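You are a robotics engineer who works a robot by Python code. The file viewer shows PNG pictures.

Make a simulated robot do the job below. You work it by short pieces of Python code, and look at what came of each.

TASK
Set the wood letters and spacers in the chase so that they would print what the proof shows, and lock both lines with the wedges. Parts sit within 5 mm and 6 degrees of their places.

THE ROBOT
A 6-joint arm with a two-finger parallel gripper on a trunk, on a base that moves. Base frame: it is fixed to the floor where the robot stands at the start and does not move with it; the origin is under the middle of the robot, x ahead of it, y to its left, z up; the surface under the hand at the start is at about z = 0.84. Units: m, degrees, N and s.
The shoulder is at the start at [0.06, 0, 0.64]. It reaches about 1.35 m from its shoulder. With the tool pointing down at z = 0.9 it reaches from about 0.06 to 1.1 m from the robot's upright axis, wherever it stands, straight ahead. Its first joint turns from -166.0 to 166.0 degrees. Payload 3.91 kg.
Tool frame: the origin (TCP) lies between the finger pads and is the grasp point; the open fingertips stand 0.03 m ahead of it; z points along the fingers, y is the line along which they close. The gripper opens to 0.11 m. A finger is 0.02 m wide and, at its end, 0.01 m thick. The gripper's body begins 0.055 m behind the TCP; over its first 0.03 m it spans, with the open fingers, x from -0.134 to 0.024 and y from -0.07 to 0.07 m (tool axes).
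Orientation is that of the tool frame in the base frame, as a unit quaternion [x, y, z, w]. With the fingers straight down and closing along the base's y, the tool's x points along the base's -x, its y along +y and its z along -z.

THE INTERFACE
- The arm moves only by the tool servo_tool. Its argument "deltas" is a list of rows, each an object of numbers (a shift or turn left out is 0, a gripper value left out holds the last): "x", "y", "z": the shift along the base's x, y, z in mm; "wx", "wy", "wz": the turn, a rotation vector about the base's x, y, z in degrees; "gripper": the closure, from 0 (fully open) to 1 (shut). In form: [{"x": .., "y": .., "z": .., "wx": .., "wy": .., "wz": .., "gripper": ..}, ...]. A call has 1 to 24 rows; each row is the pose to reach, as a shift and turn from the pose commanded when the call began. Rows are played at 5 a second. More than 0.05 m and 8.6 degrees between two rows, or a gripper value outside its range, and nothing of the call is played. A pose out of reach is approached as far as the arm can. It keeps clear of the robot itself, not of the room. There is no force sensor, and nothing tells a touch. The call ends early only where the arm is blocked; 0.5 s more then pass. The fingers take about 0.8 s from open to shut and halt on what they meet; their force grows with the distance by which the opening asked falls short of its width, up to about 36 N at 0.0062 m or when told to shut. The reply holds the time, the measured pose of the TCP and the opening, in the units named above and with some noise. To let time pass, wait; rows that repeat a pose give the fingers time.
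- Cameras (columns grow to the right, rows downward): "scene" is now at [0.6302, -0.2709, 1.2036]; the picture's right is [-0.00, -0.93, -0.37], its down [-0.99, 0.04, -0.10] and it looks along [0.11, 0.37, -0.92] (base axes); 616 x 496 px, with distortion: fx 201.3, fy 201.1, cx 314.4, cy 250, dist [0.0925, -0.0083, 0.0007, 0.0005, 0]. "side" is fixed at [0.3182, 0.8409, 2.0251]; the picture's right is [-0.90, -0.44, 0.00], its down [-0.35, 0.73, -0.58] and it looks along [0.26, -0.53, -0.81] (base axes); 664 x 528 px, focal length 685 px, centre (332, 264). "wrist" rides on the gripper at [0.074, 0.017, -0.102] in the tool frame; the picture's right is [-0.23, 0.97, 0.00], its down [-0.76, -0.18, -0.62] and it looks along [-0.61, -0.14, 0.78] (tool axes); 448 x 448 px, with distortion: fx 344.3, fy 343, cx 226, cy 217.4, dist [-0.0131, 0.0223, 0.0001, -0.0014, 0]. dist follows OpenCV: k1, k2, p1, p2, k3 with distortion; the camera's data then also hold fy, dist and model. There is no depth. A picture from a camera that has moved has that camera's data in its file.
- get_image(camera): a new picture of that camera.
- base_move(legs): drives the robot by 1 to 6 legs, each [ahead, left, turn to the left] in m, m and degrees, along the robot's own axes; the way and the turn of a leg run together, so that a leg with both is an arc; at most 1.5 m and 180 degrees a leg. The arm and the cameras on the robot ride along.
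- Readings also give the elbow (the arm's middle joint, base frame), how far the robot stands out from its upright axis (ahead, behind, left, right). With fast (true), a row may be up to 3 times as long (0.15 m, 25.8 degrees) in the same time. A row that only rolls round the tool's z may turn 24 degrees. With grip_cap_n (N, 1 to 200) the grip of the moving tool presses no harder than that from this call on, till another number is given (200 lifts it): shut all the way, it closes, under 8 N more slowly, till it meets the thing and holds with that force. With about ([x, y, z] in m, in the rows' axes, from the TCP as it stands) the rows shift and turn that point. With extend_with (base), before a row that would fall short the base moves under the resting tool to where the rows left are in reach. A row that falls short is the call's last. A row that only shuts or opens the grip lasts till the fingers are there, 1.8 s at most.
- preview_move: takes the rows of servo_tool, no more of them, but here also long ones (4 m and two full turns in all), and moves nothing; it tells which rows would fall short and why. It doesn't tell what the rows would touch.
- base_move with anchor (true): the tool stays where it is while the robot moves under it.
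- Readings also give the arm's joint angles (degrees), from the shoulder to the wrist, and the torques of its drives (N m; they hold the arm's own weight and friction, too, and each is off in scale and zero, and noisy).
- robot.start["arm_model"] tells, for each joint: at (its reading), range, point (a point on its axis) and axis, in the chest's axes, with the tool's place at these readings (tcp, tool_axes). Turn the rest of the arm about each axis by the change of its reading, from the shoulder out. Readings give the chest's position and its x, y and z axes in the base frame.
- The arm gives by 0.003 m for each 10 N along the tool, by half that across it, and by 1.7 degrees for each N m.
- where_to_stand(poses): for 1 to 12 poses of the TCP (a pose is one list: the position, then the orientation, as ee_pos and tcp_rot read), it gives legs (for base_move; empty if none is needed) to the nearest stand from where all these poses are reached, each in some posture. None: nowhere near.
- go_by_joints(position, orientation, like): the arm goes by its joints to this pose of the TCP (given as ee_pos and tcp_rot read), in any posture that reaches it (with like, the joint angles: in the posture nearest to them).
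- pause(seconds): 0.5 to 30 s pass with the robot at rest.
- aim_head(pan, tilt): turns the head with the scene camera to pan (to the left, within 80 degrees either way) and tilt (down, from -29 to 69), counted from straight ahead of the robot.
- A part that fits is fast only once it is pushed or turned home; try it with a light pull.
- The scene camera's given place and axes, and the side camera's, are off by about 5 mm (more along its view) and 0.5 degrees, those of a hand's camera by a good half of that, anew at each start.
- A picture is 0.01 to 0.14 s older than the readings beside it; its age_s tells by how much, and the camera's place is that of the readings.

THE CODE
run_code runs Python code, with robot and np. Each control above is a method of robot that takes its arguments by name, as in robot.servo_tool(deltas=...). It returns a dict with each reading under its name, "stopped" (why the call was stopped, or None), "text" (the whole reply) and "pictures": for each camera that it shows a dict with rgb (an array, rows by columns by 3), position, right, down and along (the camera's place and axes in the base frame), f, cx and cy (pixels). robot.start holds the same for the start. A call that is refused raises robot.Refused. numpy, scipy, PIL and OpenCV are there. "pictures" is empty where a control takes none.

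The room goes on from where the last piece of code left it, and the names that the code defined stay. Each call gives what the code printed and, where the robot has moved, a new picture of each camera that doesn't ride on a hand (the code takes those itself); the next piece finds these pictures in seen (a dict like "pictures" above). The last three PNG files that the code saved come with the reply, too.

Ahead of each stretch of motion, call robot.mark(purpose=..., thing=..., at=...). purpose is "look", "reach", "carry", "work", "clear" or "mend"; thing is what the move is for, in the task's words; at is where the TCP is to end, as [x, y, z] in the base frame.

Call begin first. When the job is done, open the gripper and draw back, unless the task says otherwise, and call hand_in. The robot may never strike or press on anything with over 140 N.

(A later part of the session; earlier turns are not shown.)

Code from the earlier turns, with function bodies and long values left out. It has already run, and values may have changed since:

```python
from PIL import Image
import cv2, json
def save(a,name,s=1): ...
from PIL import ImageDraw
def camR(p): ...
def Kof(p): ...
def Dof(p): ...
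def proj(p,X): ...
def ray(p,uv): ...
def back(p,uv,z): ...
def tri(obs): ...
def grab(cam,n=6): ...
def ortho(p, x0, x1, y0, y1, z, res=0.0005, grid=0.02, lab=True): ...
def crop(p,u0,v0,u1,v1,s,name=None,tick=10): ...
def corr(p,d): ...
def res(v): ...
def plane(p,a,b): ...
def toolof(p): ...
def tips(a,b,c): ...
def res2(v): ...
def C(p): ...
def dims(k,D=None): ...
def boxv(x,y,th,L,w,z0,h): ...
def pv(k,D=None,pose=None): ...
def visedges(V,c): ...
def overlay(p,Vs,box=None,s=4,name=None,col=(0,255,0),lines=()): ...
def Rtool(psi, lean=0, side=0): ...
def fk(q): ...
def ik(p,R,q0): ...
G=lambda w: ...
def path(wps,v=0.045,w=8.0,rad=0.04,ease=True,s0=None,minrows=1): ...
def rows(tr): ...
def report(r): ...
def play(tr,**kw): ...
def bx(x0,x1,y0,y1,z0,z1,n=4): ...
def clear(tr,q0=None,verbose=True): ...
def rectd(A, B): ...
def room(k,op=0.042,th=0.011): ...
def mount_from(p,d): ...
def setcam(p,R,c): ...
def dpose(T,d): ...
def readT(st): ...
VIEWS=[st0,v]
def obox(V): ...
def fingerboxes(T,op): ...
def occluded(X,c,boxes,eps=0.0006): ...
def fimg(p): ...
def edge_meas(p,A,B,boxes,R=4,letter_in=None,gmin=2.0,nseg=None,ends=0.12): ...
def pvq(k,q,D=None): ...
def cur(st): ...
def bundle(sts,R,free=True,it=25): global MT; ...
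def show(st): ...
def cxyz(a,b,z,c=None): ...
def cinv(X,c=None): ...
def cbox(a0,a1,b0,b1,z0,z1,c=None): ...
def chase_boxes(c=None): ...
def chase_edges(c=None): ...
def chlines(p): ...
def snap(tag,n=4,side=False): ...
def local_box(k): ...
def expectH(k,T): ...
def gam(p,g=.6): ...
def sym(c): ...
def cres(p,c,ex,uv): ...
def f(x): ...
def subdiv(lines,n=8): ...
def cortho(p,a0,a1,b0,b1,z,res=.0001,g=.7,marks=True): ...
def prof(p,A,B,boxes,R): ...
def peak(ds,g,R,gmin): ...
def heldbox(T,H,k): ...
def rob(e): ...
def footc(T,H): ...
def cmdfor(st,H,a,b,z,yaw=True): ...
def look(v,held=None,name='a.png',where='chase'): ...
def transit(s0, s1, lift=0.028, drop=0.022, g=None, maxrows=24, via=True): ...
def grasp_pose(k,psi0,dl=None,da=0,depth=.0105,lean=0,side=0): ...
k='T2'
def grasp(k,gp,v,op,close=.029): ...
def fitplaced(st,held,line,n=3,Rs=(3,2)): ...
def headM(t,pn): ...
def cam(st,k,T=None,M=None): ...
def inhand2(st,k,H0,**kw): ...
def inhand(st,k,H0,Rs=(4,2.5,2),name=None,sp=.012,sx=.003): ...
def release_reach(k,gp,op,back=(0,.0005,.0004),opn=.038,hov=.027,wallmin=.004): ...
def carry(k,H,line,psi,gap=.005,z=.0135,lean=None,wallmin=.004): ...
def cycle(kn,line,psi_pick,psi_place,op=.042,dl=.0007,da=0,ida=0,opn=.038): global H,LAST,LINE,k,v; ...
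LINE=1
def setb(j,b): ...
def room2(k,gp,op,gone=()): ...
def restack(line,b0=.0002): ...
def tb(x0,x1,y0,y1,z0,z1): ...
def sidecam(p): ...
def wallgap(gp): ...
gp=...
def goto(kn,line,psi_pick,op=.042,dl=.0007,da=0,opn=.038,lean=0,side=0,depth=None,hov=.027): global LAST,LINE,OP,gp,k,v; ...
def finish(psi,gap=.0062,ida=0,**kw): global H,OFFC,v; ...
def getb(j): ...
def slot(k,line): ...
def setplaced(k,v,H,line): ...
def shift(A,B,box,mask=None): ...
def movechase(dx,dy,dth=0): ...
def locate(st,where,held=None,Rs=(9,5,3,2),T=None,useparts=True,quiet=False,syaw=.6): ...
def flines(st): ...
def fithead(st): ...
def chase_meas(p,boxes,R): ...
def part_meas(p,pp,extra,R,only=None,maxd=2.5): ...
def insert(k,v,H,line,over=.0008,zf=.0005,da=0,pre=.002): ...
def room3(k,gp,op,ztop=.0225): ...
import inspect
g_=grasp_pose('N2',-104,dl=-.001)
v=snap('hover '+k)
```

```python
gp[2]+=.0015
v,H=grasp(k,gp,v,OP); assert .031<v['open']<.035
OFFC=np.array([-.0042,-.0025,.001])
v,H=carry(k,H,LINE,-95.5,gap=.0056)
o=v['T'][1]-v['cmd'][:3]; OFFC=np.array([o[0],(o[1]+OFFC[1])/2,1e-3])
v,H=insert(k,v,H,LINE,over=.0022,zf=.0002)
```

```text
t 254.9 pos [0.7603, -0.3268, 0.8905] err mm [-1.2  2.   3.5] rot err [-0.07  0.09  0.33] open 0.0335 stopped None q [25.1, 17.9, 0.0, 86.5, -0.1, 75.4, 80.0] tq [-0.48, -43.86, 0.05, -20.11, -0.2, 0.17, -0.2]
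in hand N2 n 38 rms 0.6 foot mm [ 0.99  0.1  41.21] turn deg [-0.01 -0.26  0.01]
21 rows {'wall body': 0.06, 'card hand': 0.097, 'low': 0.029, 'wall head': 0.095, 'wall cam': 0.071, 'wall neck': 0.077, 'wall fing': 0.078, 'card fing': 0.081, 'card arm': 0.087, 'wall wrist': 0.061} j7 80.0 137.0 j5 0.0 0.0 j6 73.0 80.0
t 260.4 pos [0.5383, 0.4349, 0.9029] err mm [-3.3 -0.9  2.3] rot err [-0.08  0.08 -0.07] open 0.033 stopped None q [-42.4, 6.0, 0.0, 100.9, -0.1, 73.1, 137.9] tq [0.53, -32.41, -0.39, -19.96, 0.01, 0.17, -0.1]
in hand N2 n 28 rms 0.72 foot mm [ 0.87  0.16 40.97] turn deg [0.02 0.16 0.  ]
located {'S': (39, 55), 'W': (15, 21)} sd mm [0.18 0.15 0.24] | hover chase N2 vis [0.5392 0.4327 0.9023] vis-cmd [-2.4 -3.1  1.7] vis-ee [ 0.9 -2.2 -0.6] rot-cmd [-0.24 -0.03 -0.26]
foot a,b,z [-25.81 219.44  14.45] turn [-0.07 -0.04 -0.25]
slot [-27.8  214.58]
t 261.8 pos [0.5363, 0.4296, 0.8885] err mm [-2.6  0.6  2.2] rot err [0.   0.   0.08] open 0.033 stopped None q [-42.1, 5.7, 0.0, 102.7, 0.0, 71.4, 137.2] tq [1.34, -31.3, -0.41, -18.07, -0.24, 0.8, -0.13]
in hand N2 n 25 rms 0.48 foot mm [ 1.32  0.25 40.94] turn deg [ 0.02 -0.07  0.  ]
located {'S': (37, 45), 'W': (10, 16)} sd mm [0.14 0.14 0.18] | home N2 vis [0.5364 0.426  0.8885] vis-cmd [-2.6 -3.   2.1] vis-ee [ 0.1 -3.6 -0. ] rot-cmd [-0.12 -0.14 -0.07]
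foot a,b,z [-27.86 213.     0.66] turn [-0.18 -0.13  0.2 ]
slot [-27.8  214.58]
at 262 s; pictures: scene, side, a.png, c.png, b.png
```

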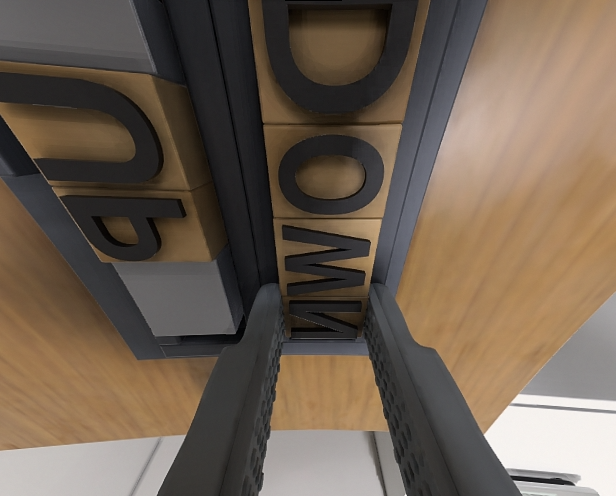

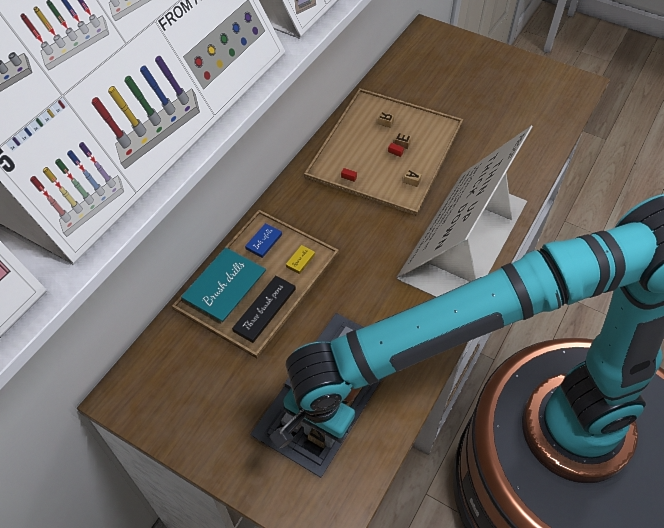

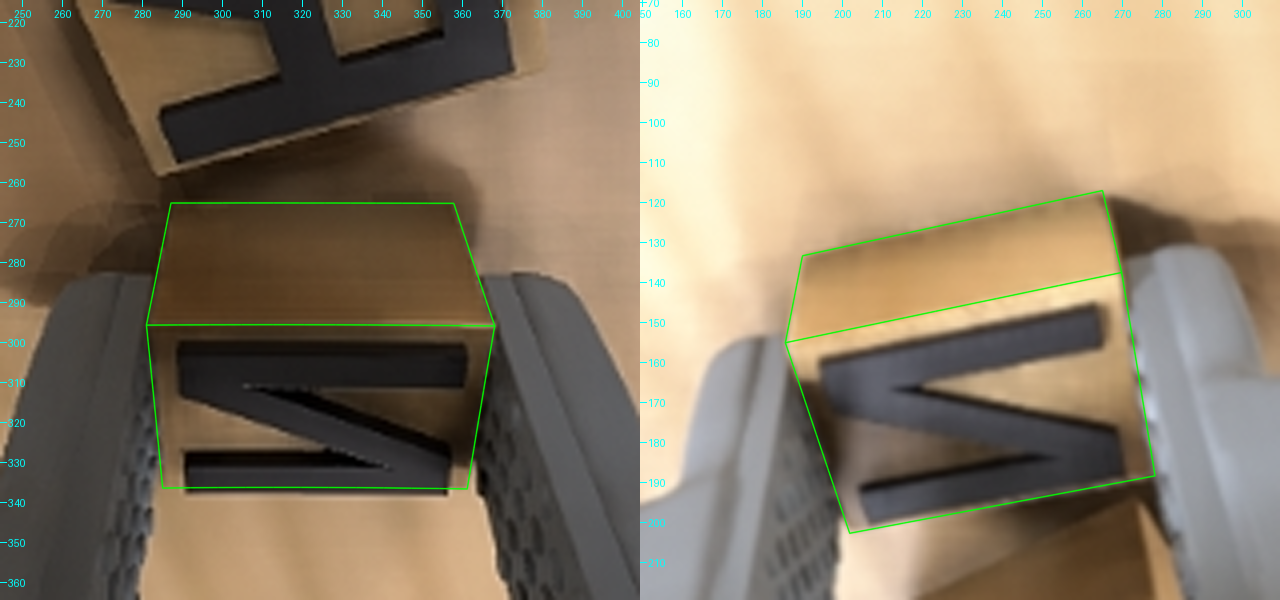

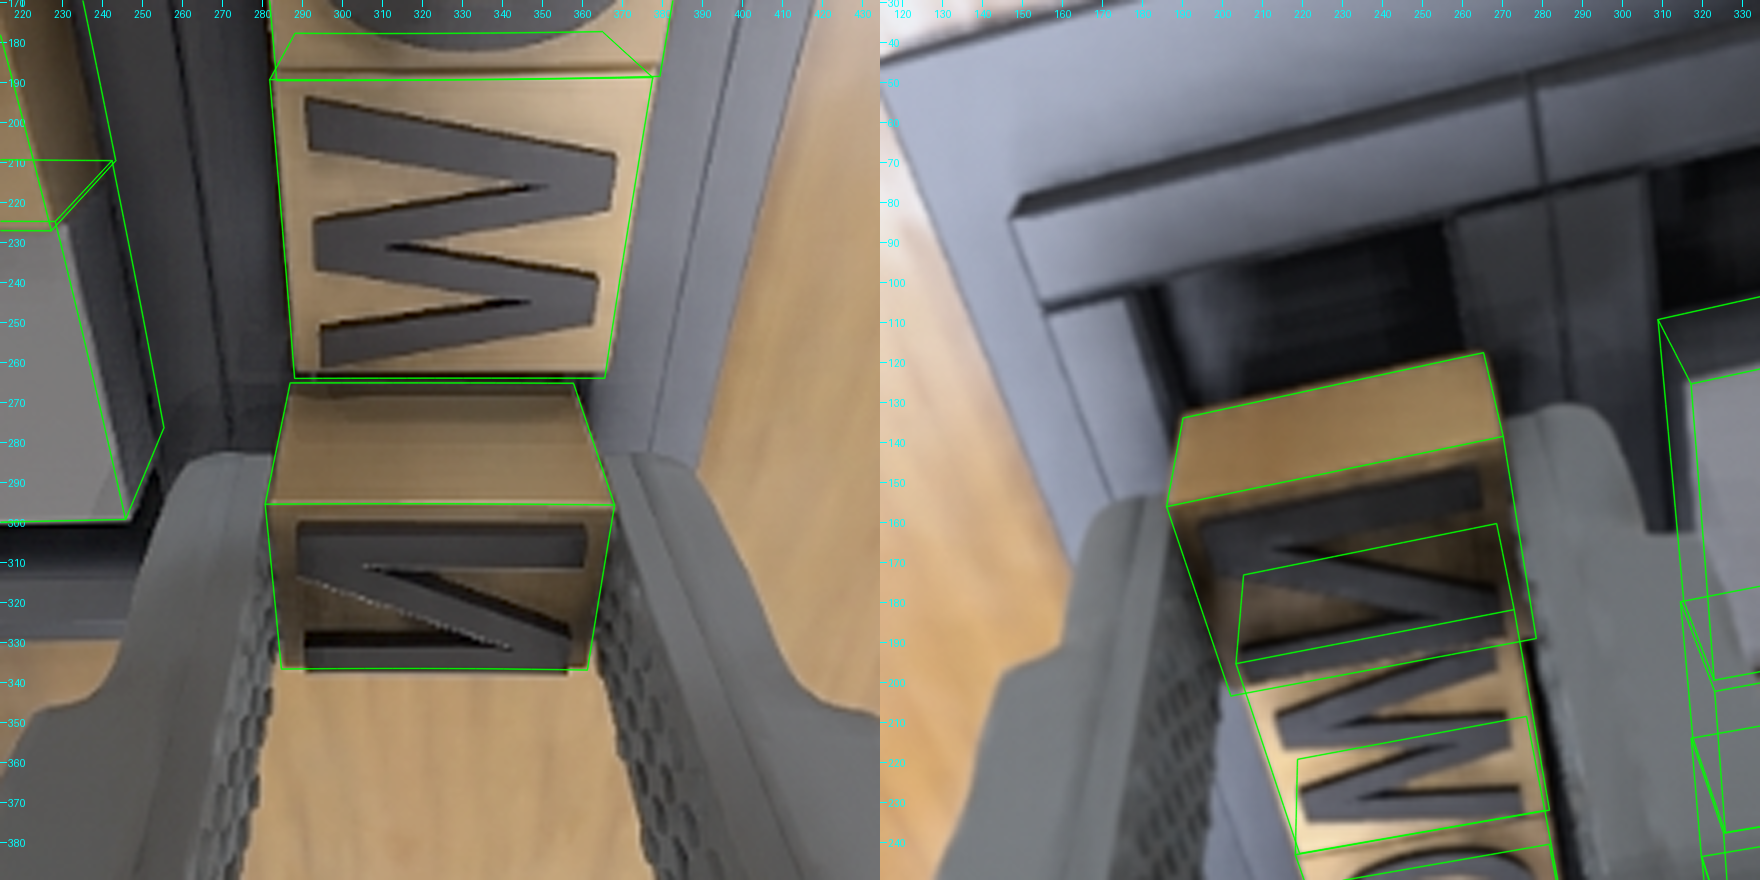

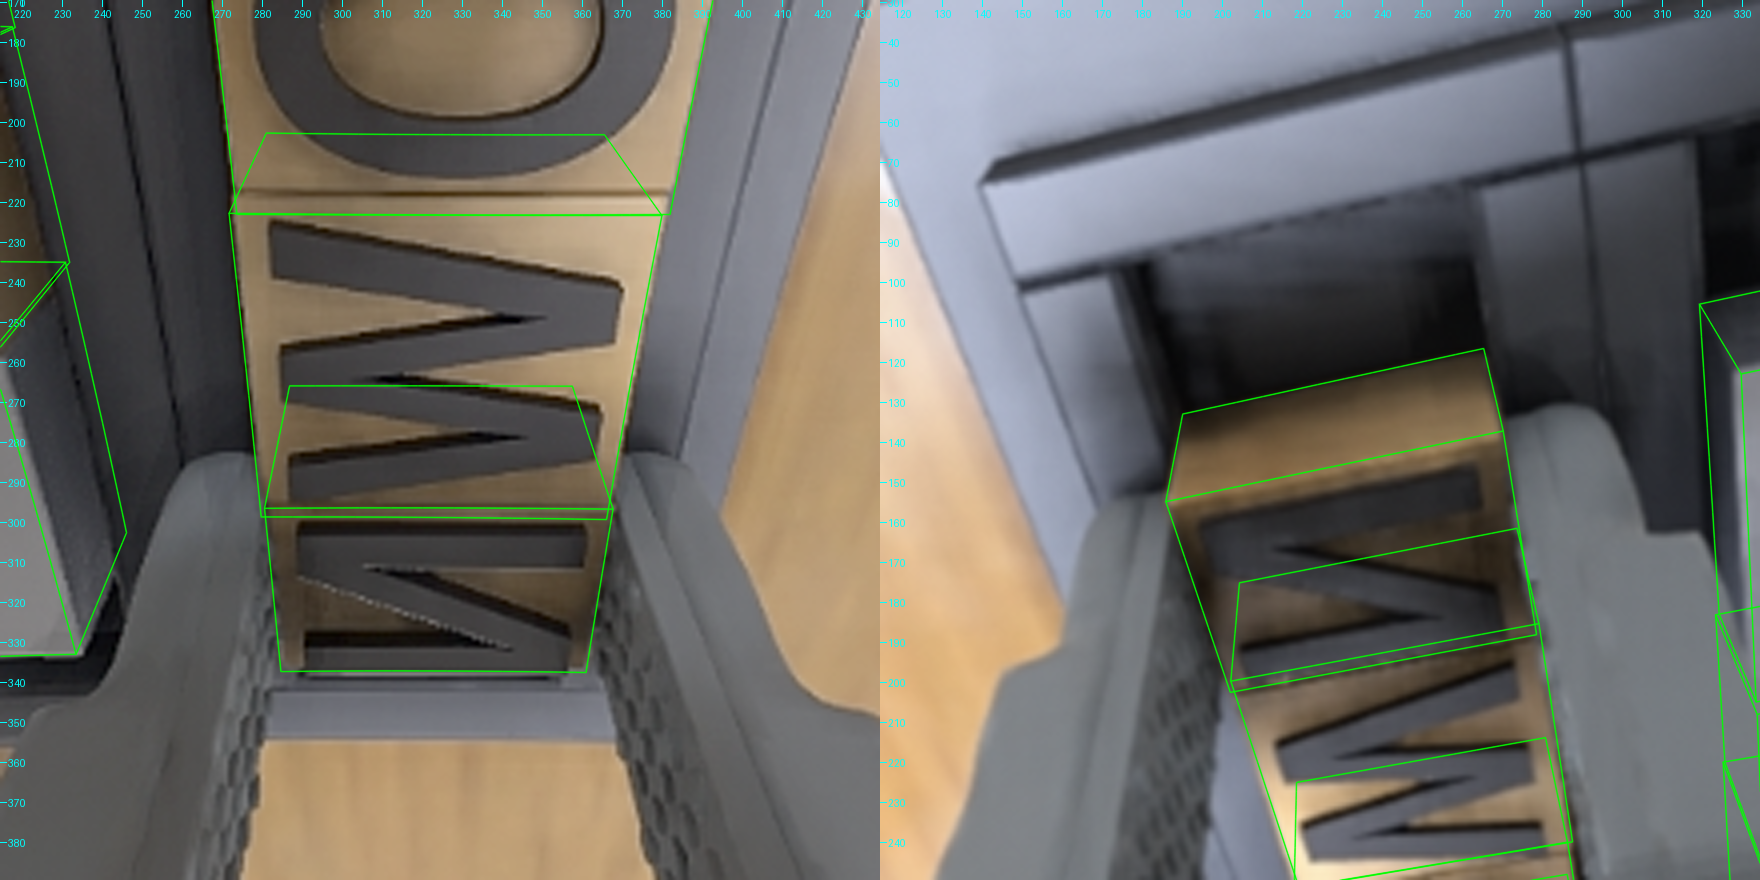

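```python
tiles=[]
for st in VIEWS:
    if st['T'][1][1]>0 or 'head' not in st: continue
    if not any(t in st['tag'] for t in(' D',' O',' W',' N2',' K',' C',' n2')): continue
    for c in 'SW':
        p=cam(st,c)
        for q in('q1','q2'):
            uv=proj(p,pv(q)); h,w=p['rgb'].shape[:2]
            if uv.min()<2 or uv[:,0].max()>w-2 or uv[:,1].max()>h-2: continue
            sz=max(np.ptp(uv[:,0]),np.ptp(uv[:,1]))
            if sz<70: continue
            m=(uv.min(0)+uv.max(0))/2; r=int(sz/2+12)
            pad=np.pad(p['rgb'],((200,200),(200,200),(0,0)))
            a=pad[int(m[1])-r+200:int(m[1])+r+200,int(m[0])-r+200:int(m[0])+r+200]
            I=Image.fromarray(cv2.resize(a,(400,400),interpolation=cv2.INTER_CUBIC)); ImageDraw.Draw(I).text((4,4),st['tag']+' '+c+' '+q,fill=(0,255,255)); tiles.append((sz,np.array(I)))
tiles.sort(key=lambda t:-t[0]); print(len(tiles)); T_=[t[1] for t in tiles[:16]]
while len(T_)%4: T_.append(np.zeros((400,400,3),np.uint8))
Image.fromarray(np.vstack([np.hstack(T_[i:i+4]) for i in range(0,len(T_),4)])).save('a.png')
```

```text
14
at 262 s; pictures: a.png
```

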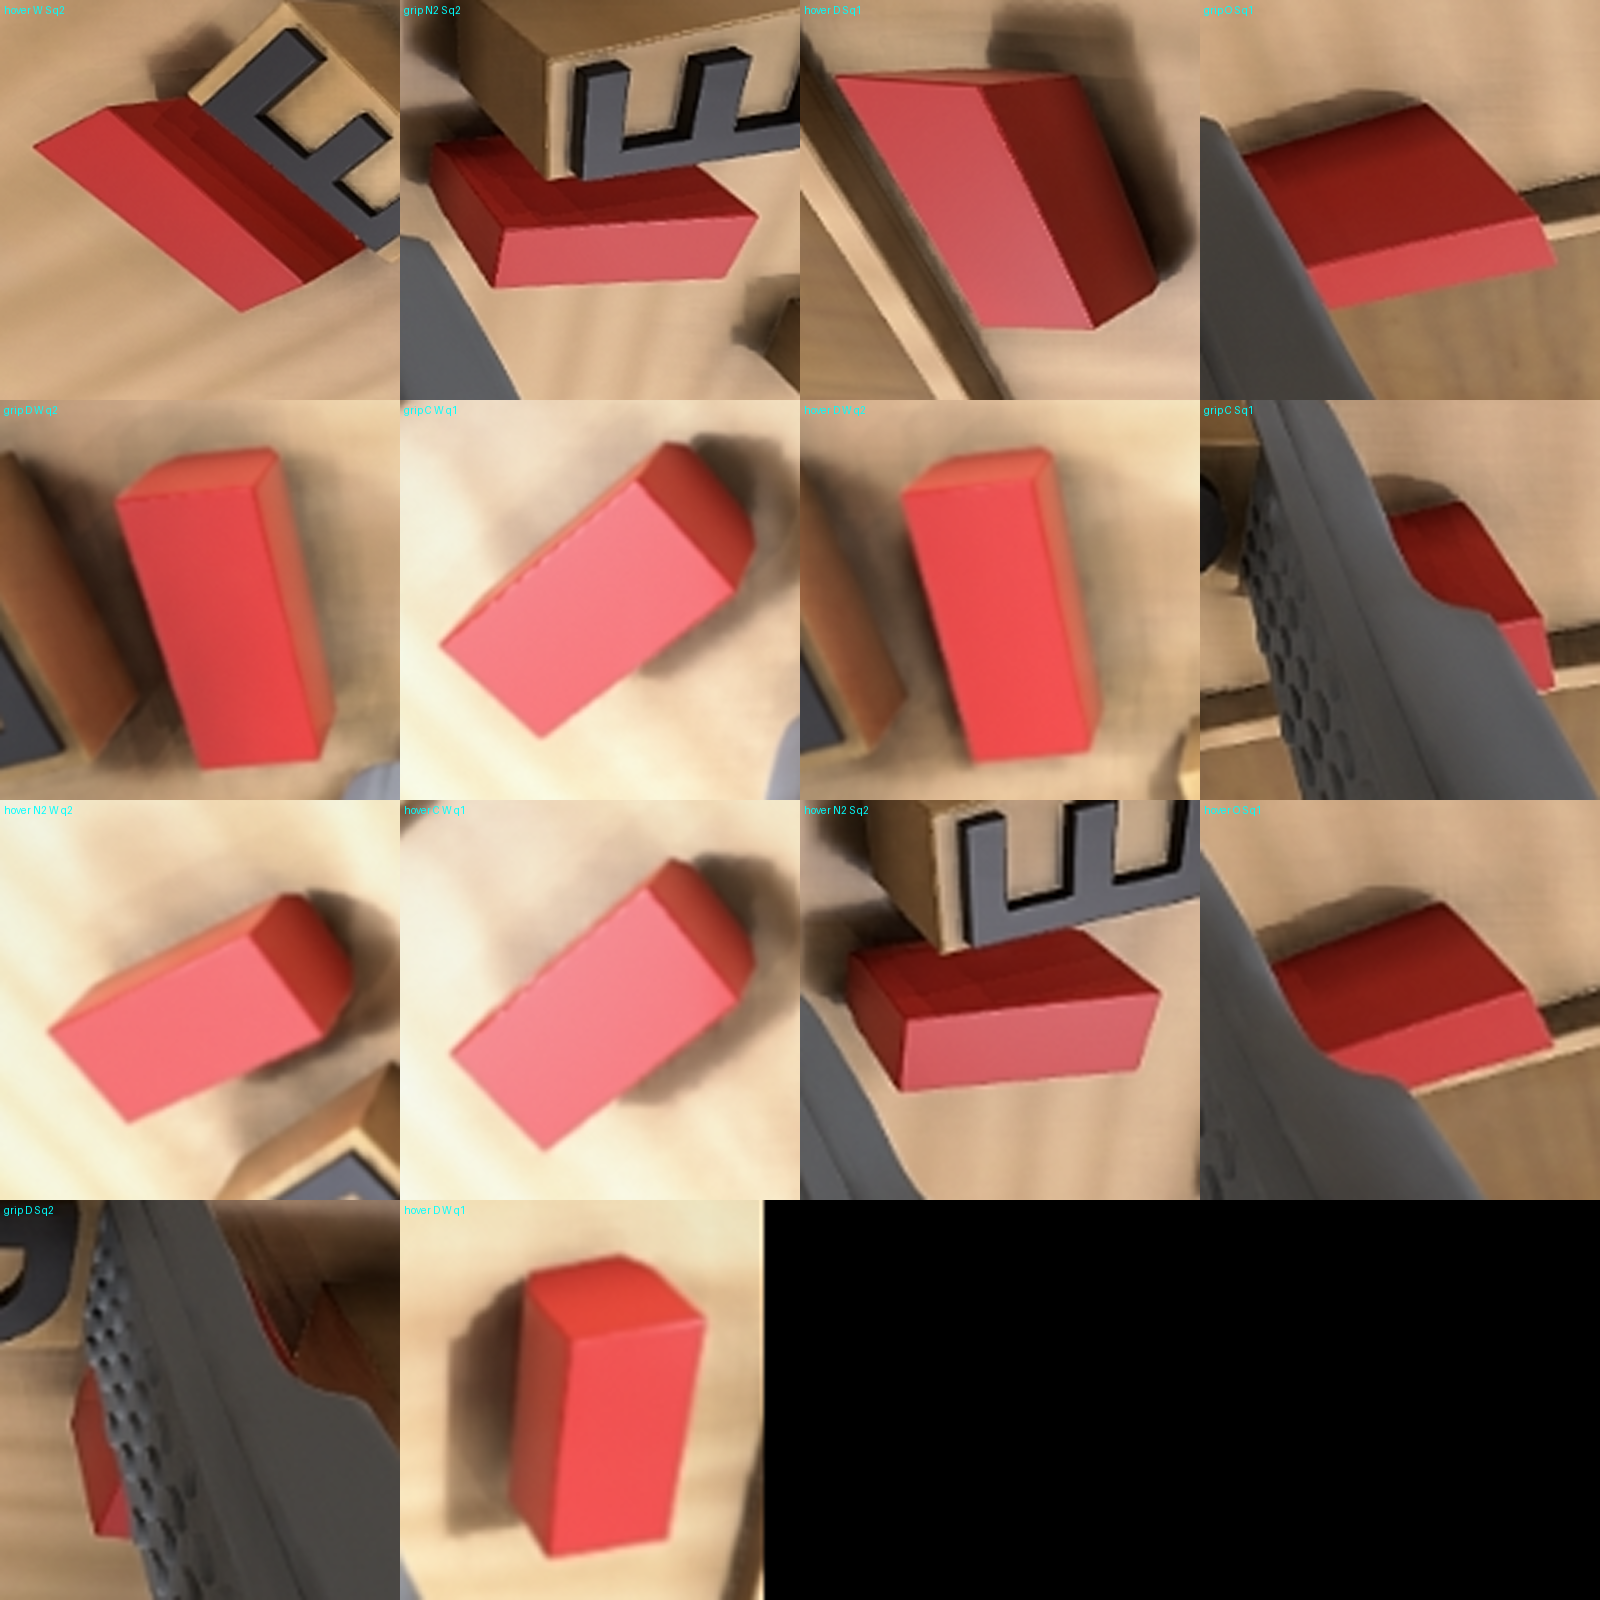

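```python
import re
_src=inspect.getsource(play).replace('np.linalg.norm(e)>6','np.linalg.norm(e)>ETOL'); ETOL=7.5; exec(_src)
goto('q1',1,-88,op=.044,dl=-.002,opn=.040,depth=.011)
```

```text
line 2 [('T1', np.float64(11.8)), ('H2', np.float64(35.6)), ('I2', np.float64(54.2)), ('C', np.float64(72.9)), ('K', np.float64(96.6)), ('n2', np.float64(115.3)), ('D', np.float64(134.0)), ('O', np.float64(157.7)), ('W', np.float64(185.3)), ('N2', np.float64(213.0))]
q1 [(111.7, 'q2', 5.2), (87.1, 'A', 5.2)] [  0.7533  -0.164    0.8901 -88.6883   0.       0.    ]
17 rows {'wall body': 0.08, 'card hand': 0.119, 'low': 0.035, 'wall head': 0.093, 'wall cam': 0.113, 'wall neck': 0.099, 'wall fing': 0.098, 'card fing': 0.1, 'card arm': 0.093, 'wall wrist': 0.081} j7 75.0 137.0 j5 0.0 0.0 j6 73.0 79.0
t 262.5 pos [0.5361, 0.4294, 0.888] err mm [-2.9 -0.   1.3] rot err [-0.08  0.08  0.08] open 0.04 stopped None q [-42.1, 5.7, 0.0, 102.8, 0.0, 71.5, 137.2] tq [0.81, -30.67, -0.44, -20.44, -0.25, 0.27, -0.23]
t 267.2 pos [0.7525, -0.1649, 0.9188] err mm [-3.8 -0.9  3.5] rot err [ 0.08 -0.08 -0.02] open 0.0441 stopped None q [13.5, 11.7, 0.0, 92.0, 0.1, 76.0, 75.2] tq [-0.32, -37.58, -0.25, -20.4, -0.03, -0.09, -0.14]
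located {'S': (8, 8), 'W': (22, 22)} sd mm [0.18 0.22 0.22] | hover q1 vis [ 0.7515 -0.1684  0.9185] vis-cmd [-4.7 -4.4  3.2] vis-ee [-1.  -3.5 -0.3] rot-cmd [ 0.06 -0.26  0.01]
Traceback (most recent call last):
  File "code82", line 4, in <module>
    goto('q1',1,-88,op=.044,dl=-.002,opn=.040,depth=.011)
    ~~~~^^^^^^^^^^^^^^^^^^^^^^^^^^^^^^^^^^^^^^^^^^^^^^^^^
  File "code40", line 8, in goto
    v=release_reach(k,gp,op,opn=opn,hov=hov)
  File "code33", line 13, in release_reach
    assert np.linalg.norm(v['T'][1]-v['cmd'][:3]-OFFT)<.004
           ^^^^^^^^^^^^^^^^^^^^^^^^^^^^^^^^^^^^^^^^^^^^^^^^
AssertionError
at 267 s; pictures: scene, side, c.png
```

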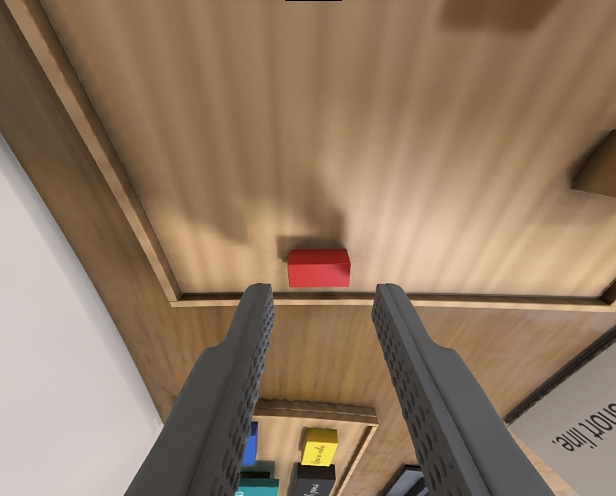

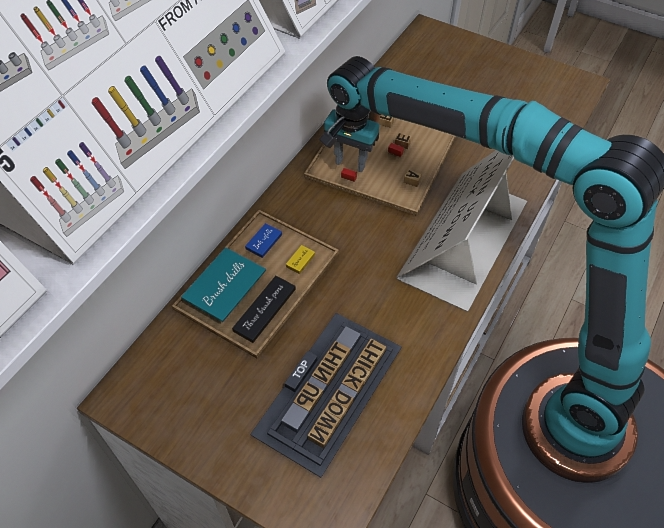

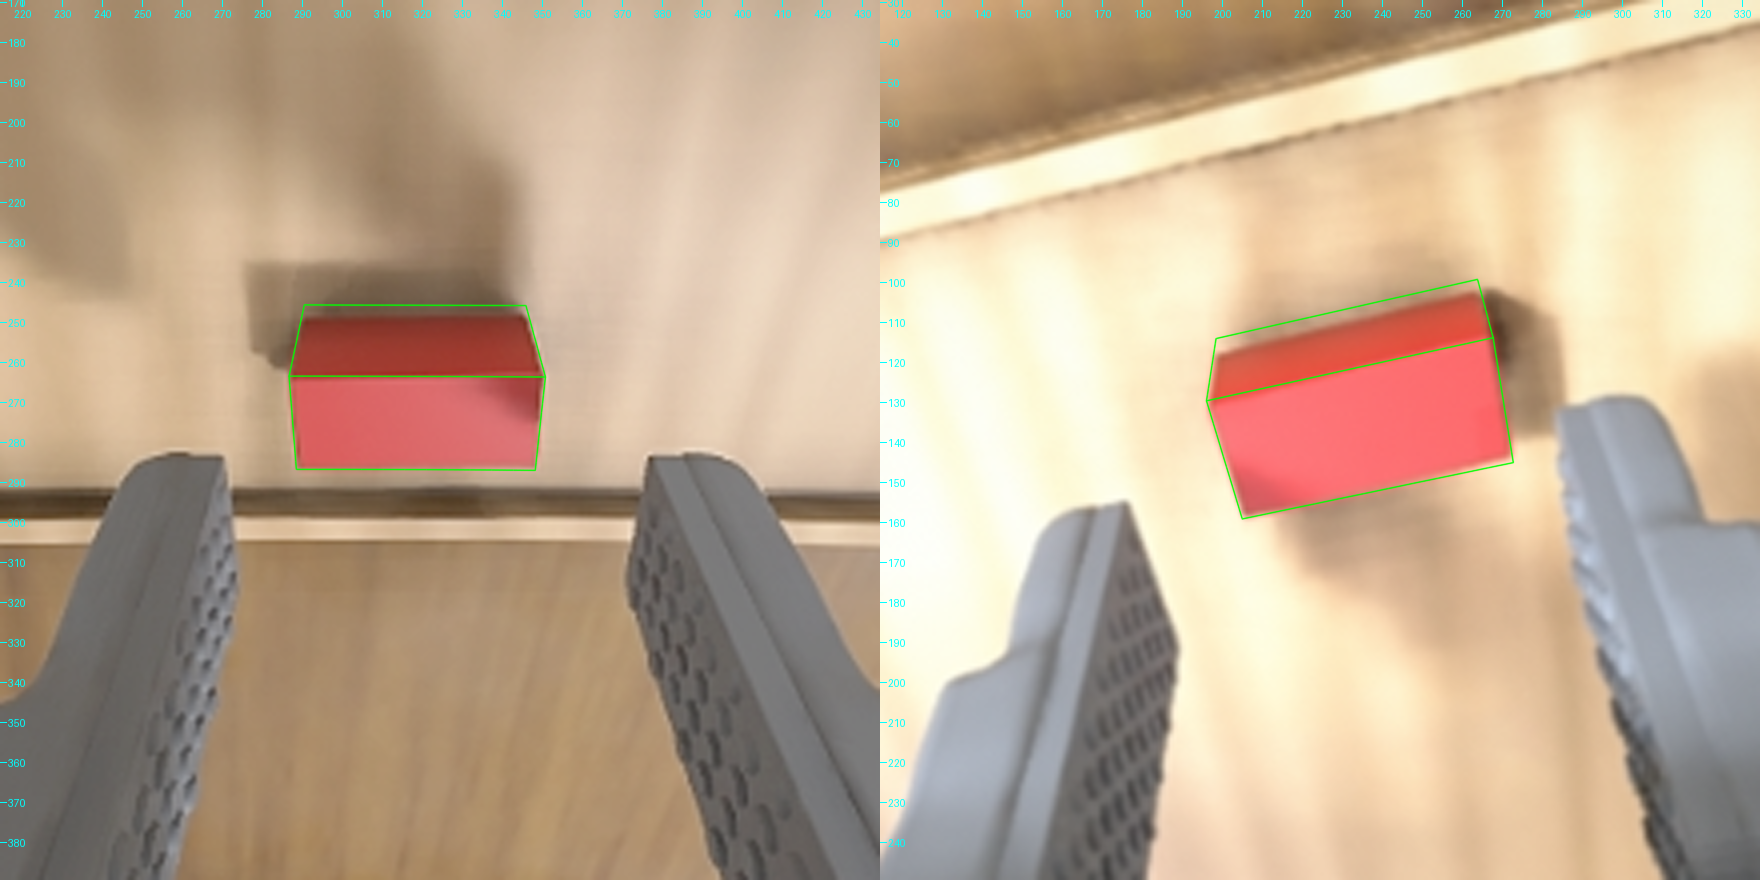

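```python
v=VIEWS[-1]; gp=grasp_pose('q1',-88,dl=-.0028,depth=.0115)
v,H=grasp(k,gp,v,OP); print(v['open'])
```

```text
t 269.1 pos [0.7539, -0.1571, 0.8883] err mm [-4.1  1.7  0.9] rot err [ 0.08  0.08 -0.  ] open 0.033 stopped None q [12.8, 12.2, 0.0, 94.4, 0.1, 73.1, 75.9] tq [-0.79, -37.53, -0.87, -19.21, -0.06, 0.22, -0.1]
in hand q1 n 12 rms 0.55 foot mm [-5.09  0.   41.02] turn deg [ 0.    0.57 -0.01]
0.033
at 269 s; pictures: scene, side, a.png
```

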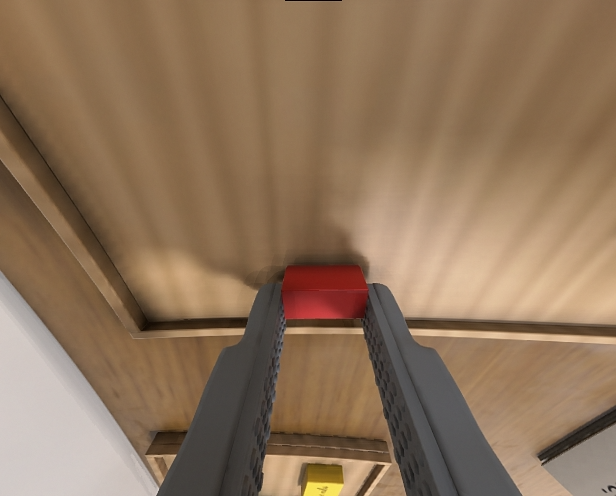

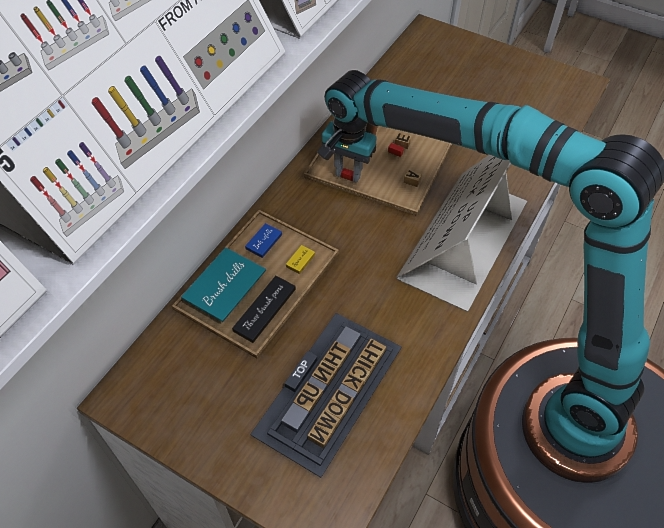

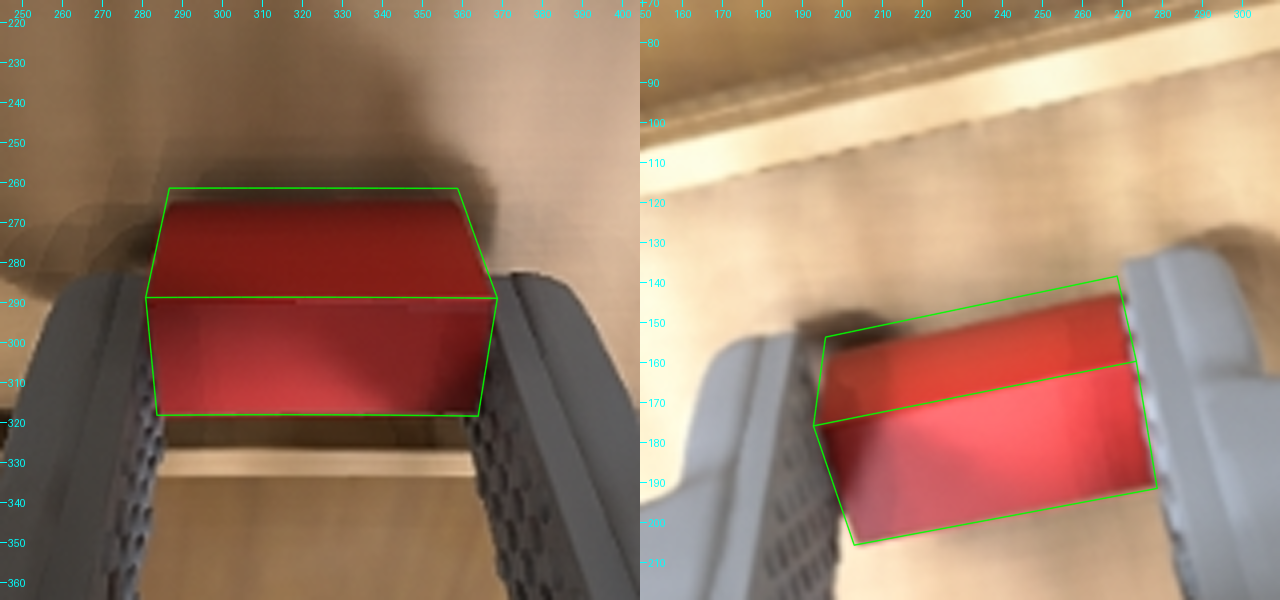

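```python
OFFC=np.array([-.0035,-.003,.001])
v,H=carry(k,H,1,-95.5,gap=.0008,z=.0235)
```

```text
17 rows {'wall body': 0.079, 'card hand': 0.143, 'low': 0.036, 'wall head': 0.091, 'wall cam': 0.111, 'wall neck': 0.097, 'wall fing': 0.096, 'card fing': 0.123, 'card arm': 0.092, 'wall wrist': 0.079} j7 76.0 135.0 j5 0.0 0.0 j6 75.0 79.0
t 273.9 pos [0.5951, 0.455, 0.912] err mm [-3.3  2.8  1.6] rot err [ 0.08  0.08 -0.13] open 0.033 stopped None q [-40.3, 10.7, 0.0, 93.9, 0.1, 75.2, 135.9] tq [-0.24, -36.74, -1.15, -20.64, -0.21, 0.23, -0.1]
in hand q1 n 12 rms 0.49 foot mm [-5.07  0.   41.2 ] turn deg [-0.    0.75 -0.  ]
located {'S': (39, 46), 'W': (16, 20)} sd mm [0.21 0.19 0.22] | hover chase q1 vis [0.594  0.4485 0.9113] vis-cmd [-4.3 -3.8  0.9] vis-ee [-1.1 -6.5 -0.7] rot-cmd [-0.03  0.09 -0.19]
foot a,b,z [ 26.95 234.53  23.19] turn [ 0.71  0.09 -0.19]
slot [ 27.8  234.58]
at 274 s; pictures: scene, side, c.png
```

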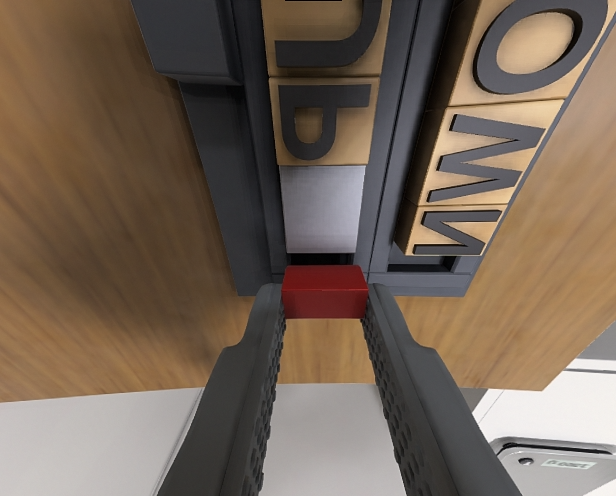

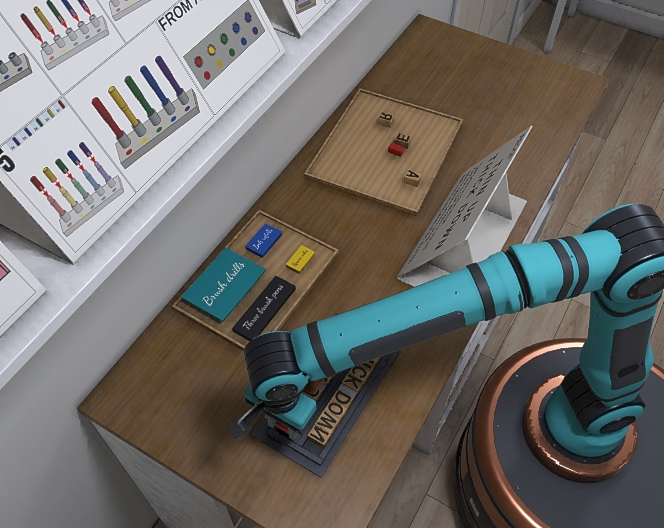

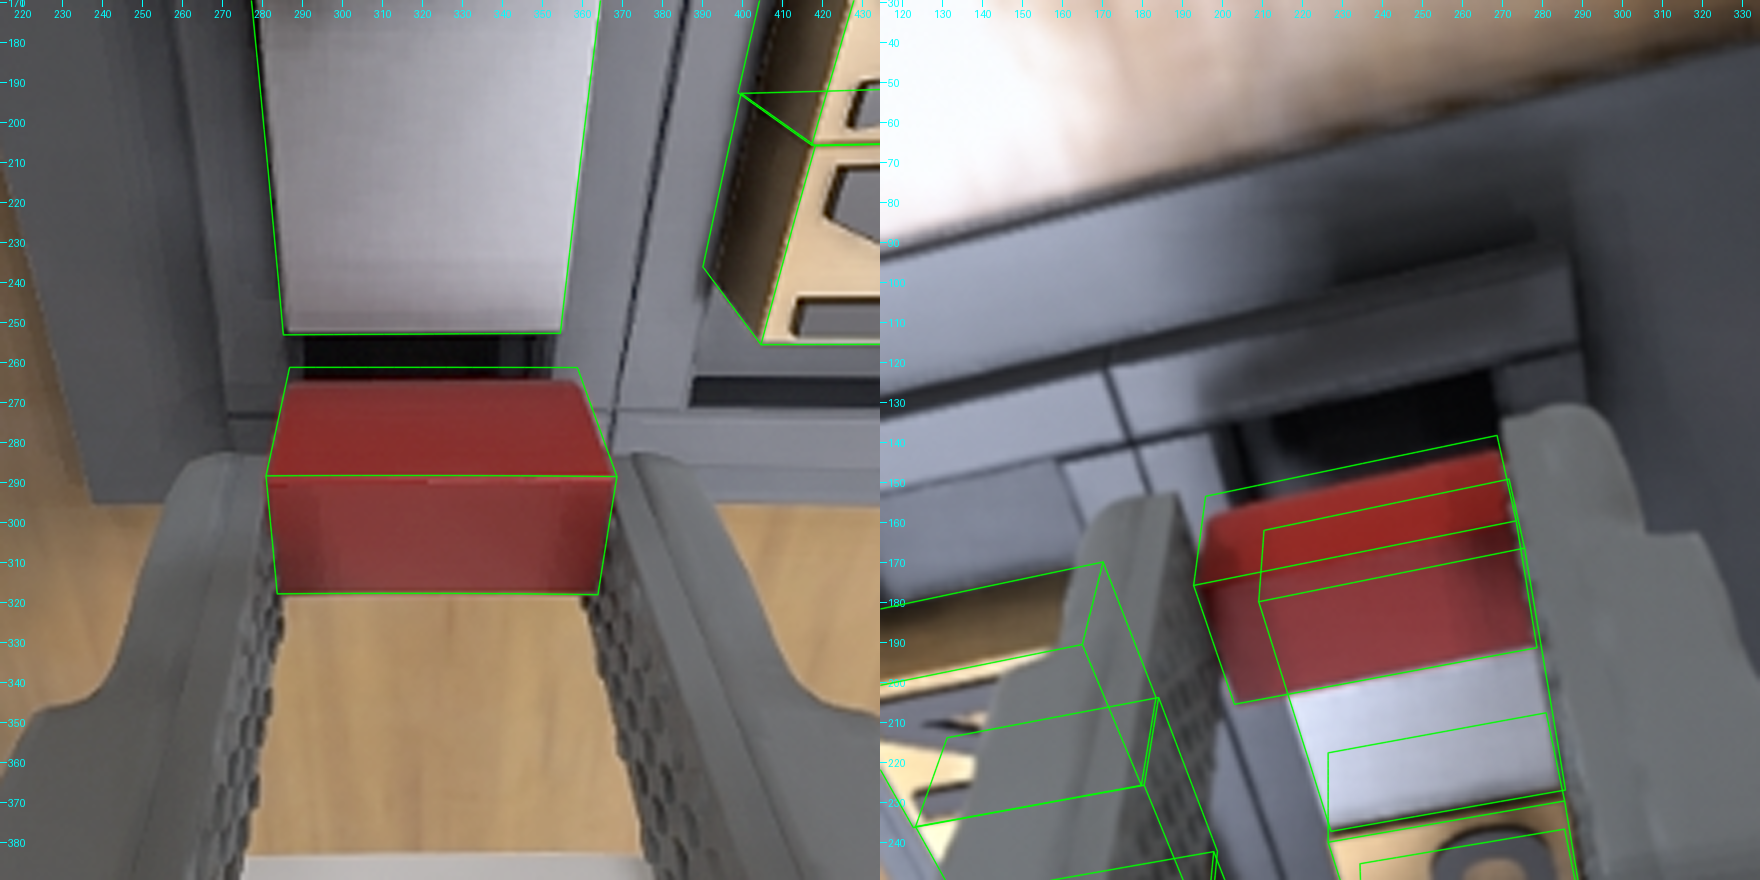

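```python
Vs=chase_boxes()
ims=[overlay(gam(cam(v,'S'),.7),Vs,(215,200,515,330),4),overlay(gam(cam(v,'W'),.7),Vs,(60,60,360,190),4)]
Image.fromarray(np.vstack(ims)).save('a.png')
```

```text
at 274 s; pictures: a.png
```

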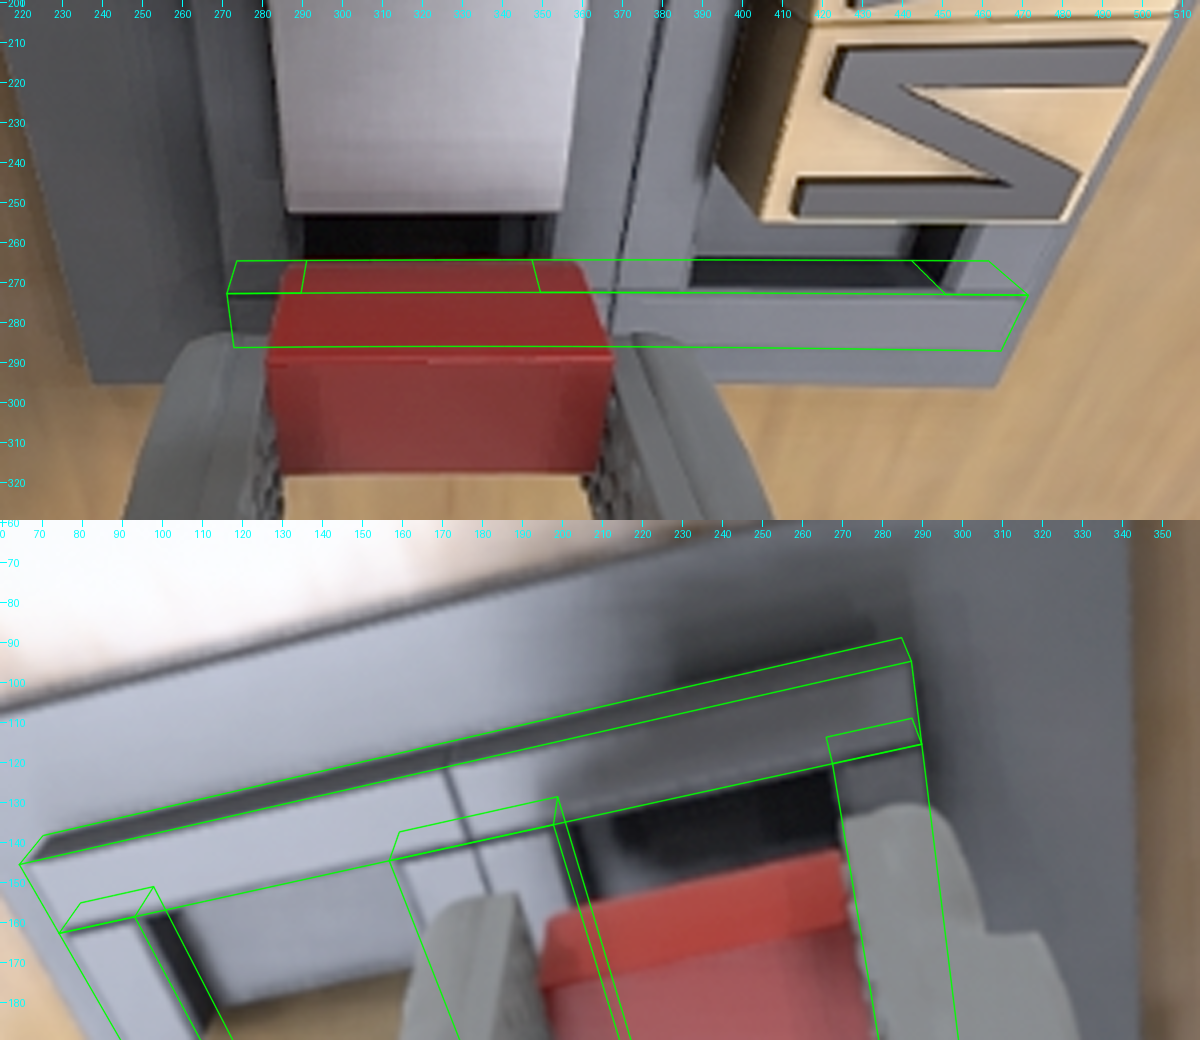

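```python
def wedge_down(k,v,H,line,b=.2346,zf=-.0005):
    a=slot(k,line)[0]
    s1=cmdfor(v,H,a,b,.017); s2=cmdfor(v,H,a,b,zf)
    tr=path([s1,s2],v=.007,rad=.002)
    robot.mark(purpose='carry',thing='wedge',at=(cxyz(a,b,.0006)-v['T'][0]@H[1]).tolist())
    off=v['T'][1]-v['cmd'][:3]; play(tr)
    return chk(k,H,'home '+k,off+[0,.0003,.001])
def chk(k,H,tag,off,name='b.png'):
    v=snap(tag); H=inhand(v,k,H,sp=.004); T=locate(v,'chase',(k,H),T=(Rtool(*v['cmd'][3:6]),v['cmd'][:3]+off),Rs=(5,3,2)); F,w=footc(T,H)
    look(v,(k,H),name); return v,H
v,H=wedge_down(k,v,H,1)
```

```text
t 275.4 pos [0.595, 0.4523, 0.8893] err mm [-4.2  0.1  2.6] rot err [ 0.08  0.08 -0.32] open 0.033 stopped None q [-40.2, 11.2, 0.0, 95.7, 0.1, 72.9, 135.7] tq [1.78, -36.64, -1.12, -19.73, -0.28, 0.0, -0.19]
in hand q1 n 12 rms 0.34 foot mm [-5.22  0.   40.86] turn deg [ 0.    0.81 -0.  ]
located {'S': (29, 41), 'W': (9, 16)} sd mm [0.16 0.13 0.2 ] | home q1 vis [0.5953 0.4481 0.8891] vis-cmd [-3.9 -4.1  2.4] vis-ee [ 0.3 -4.2 -0.2] rot-cmd [ 0.    0.14 -0.4 ]
foot a,b,z [ 28.24 234.19   1.38] turn [ 0.8   0.14 -0.21]
at 275 s; pictures: scene, side, b.png
```

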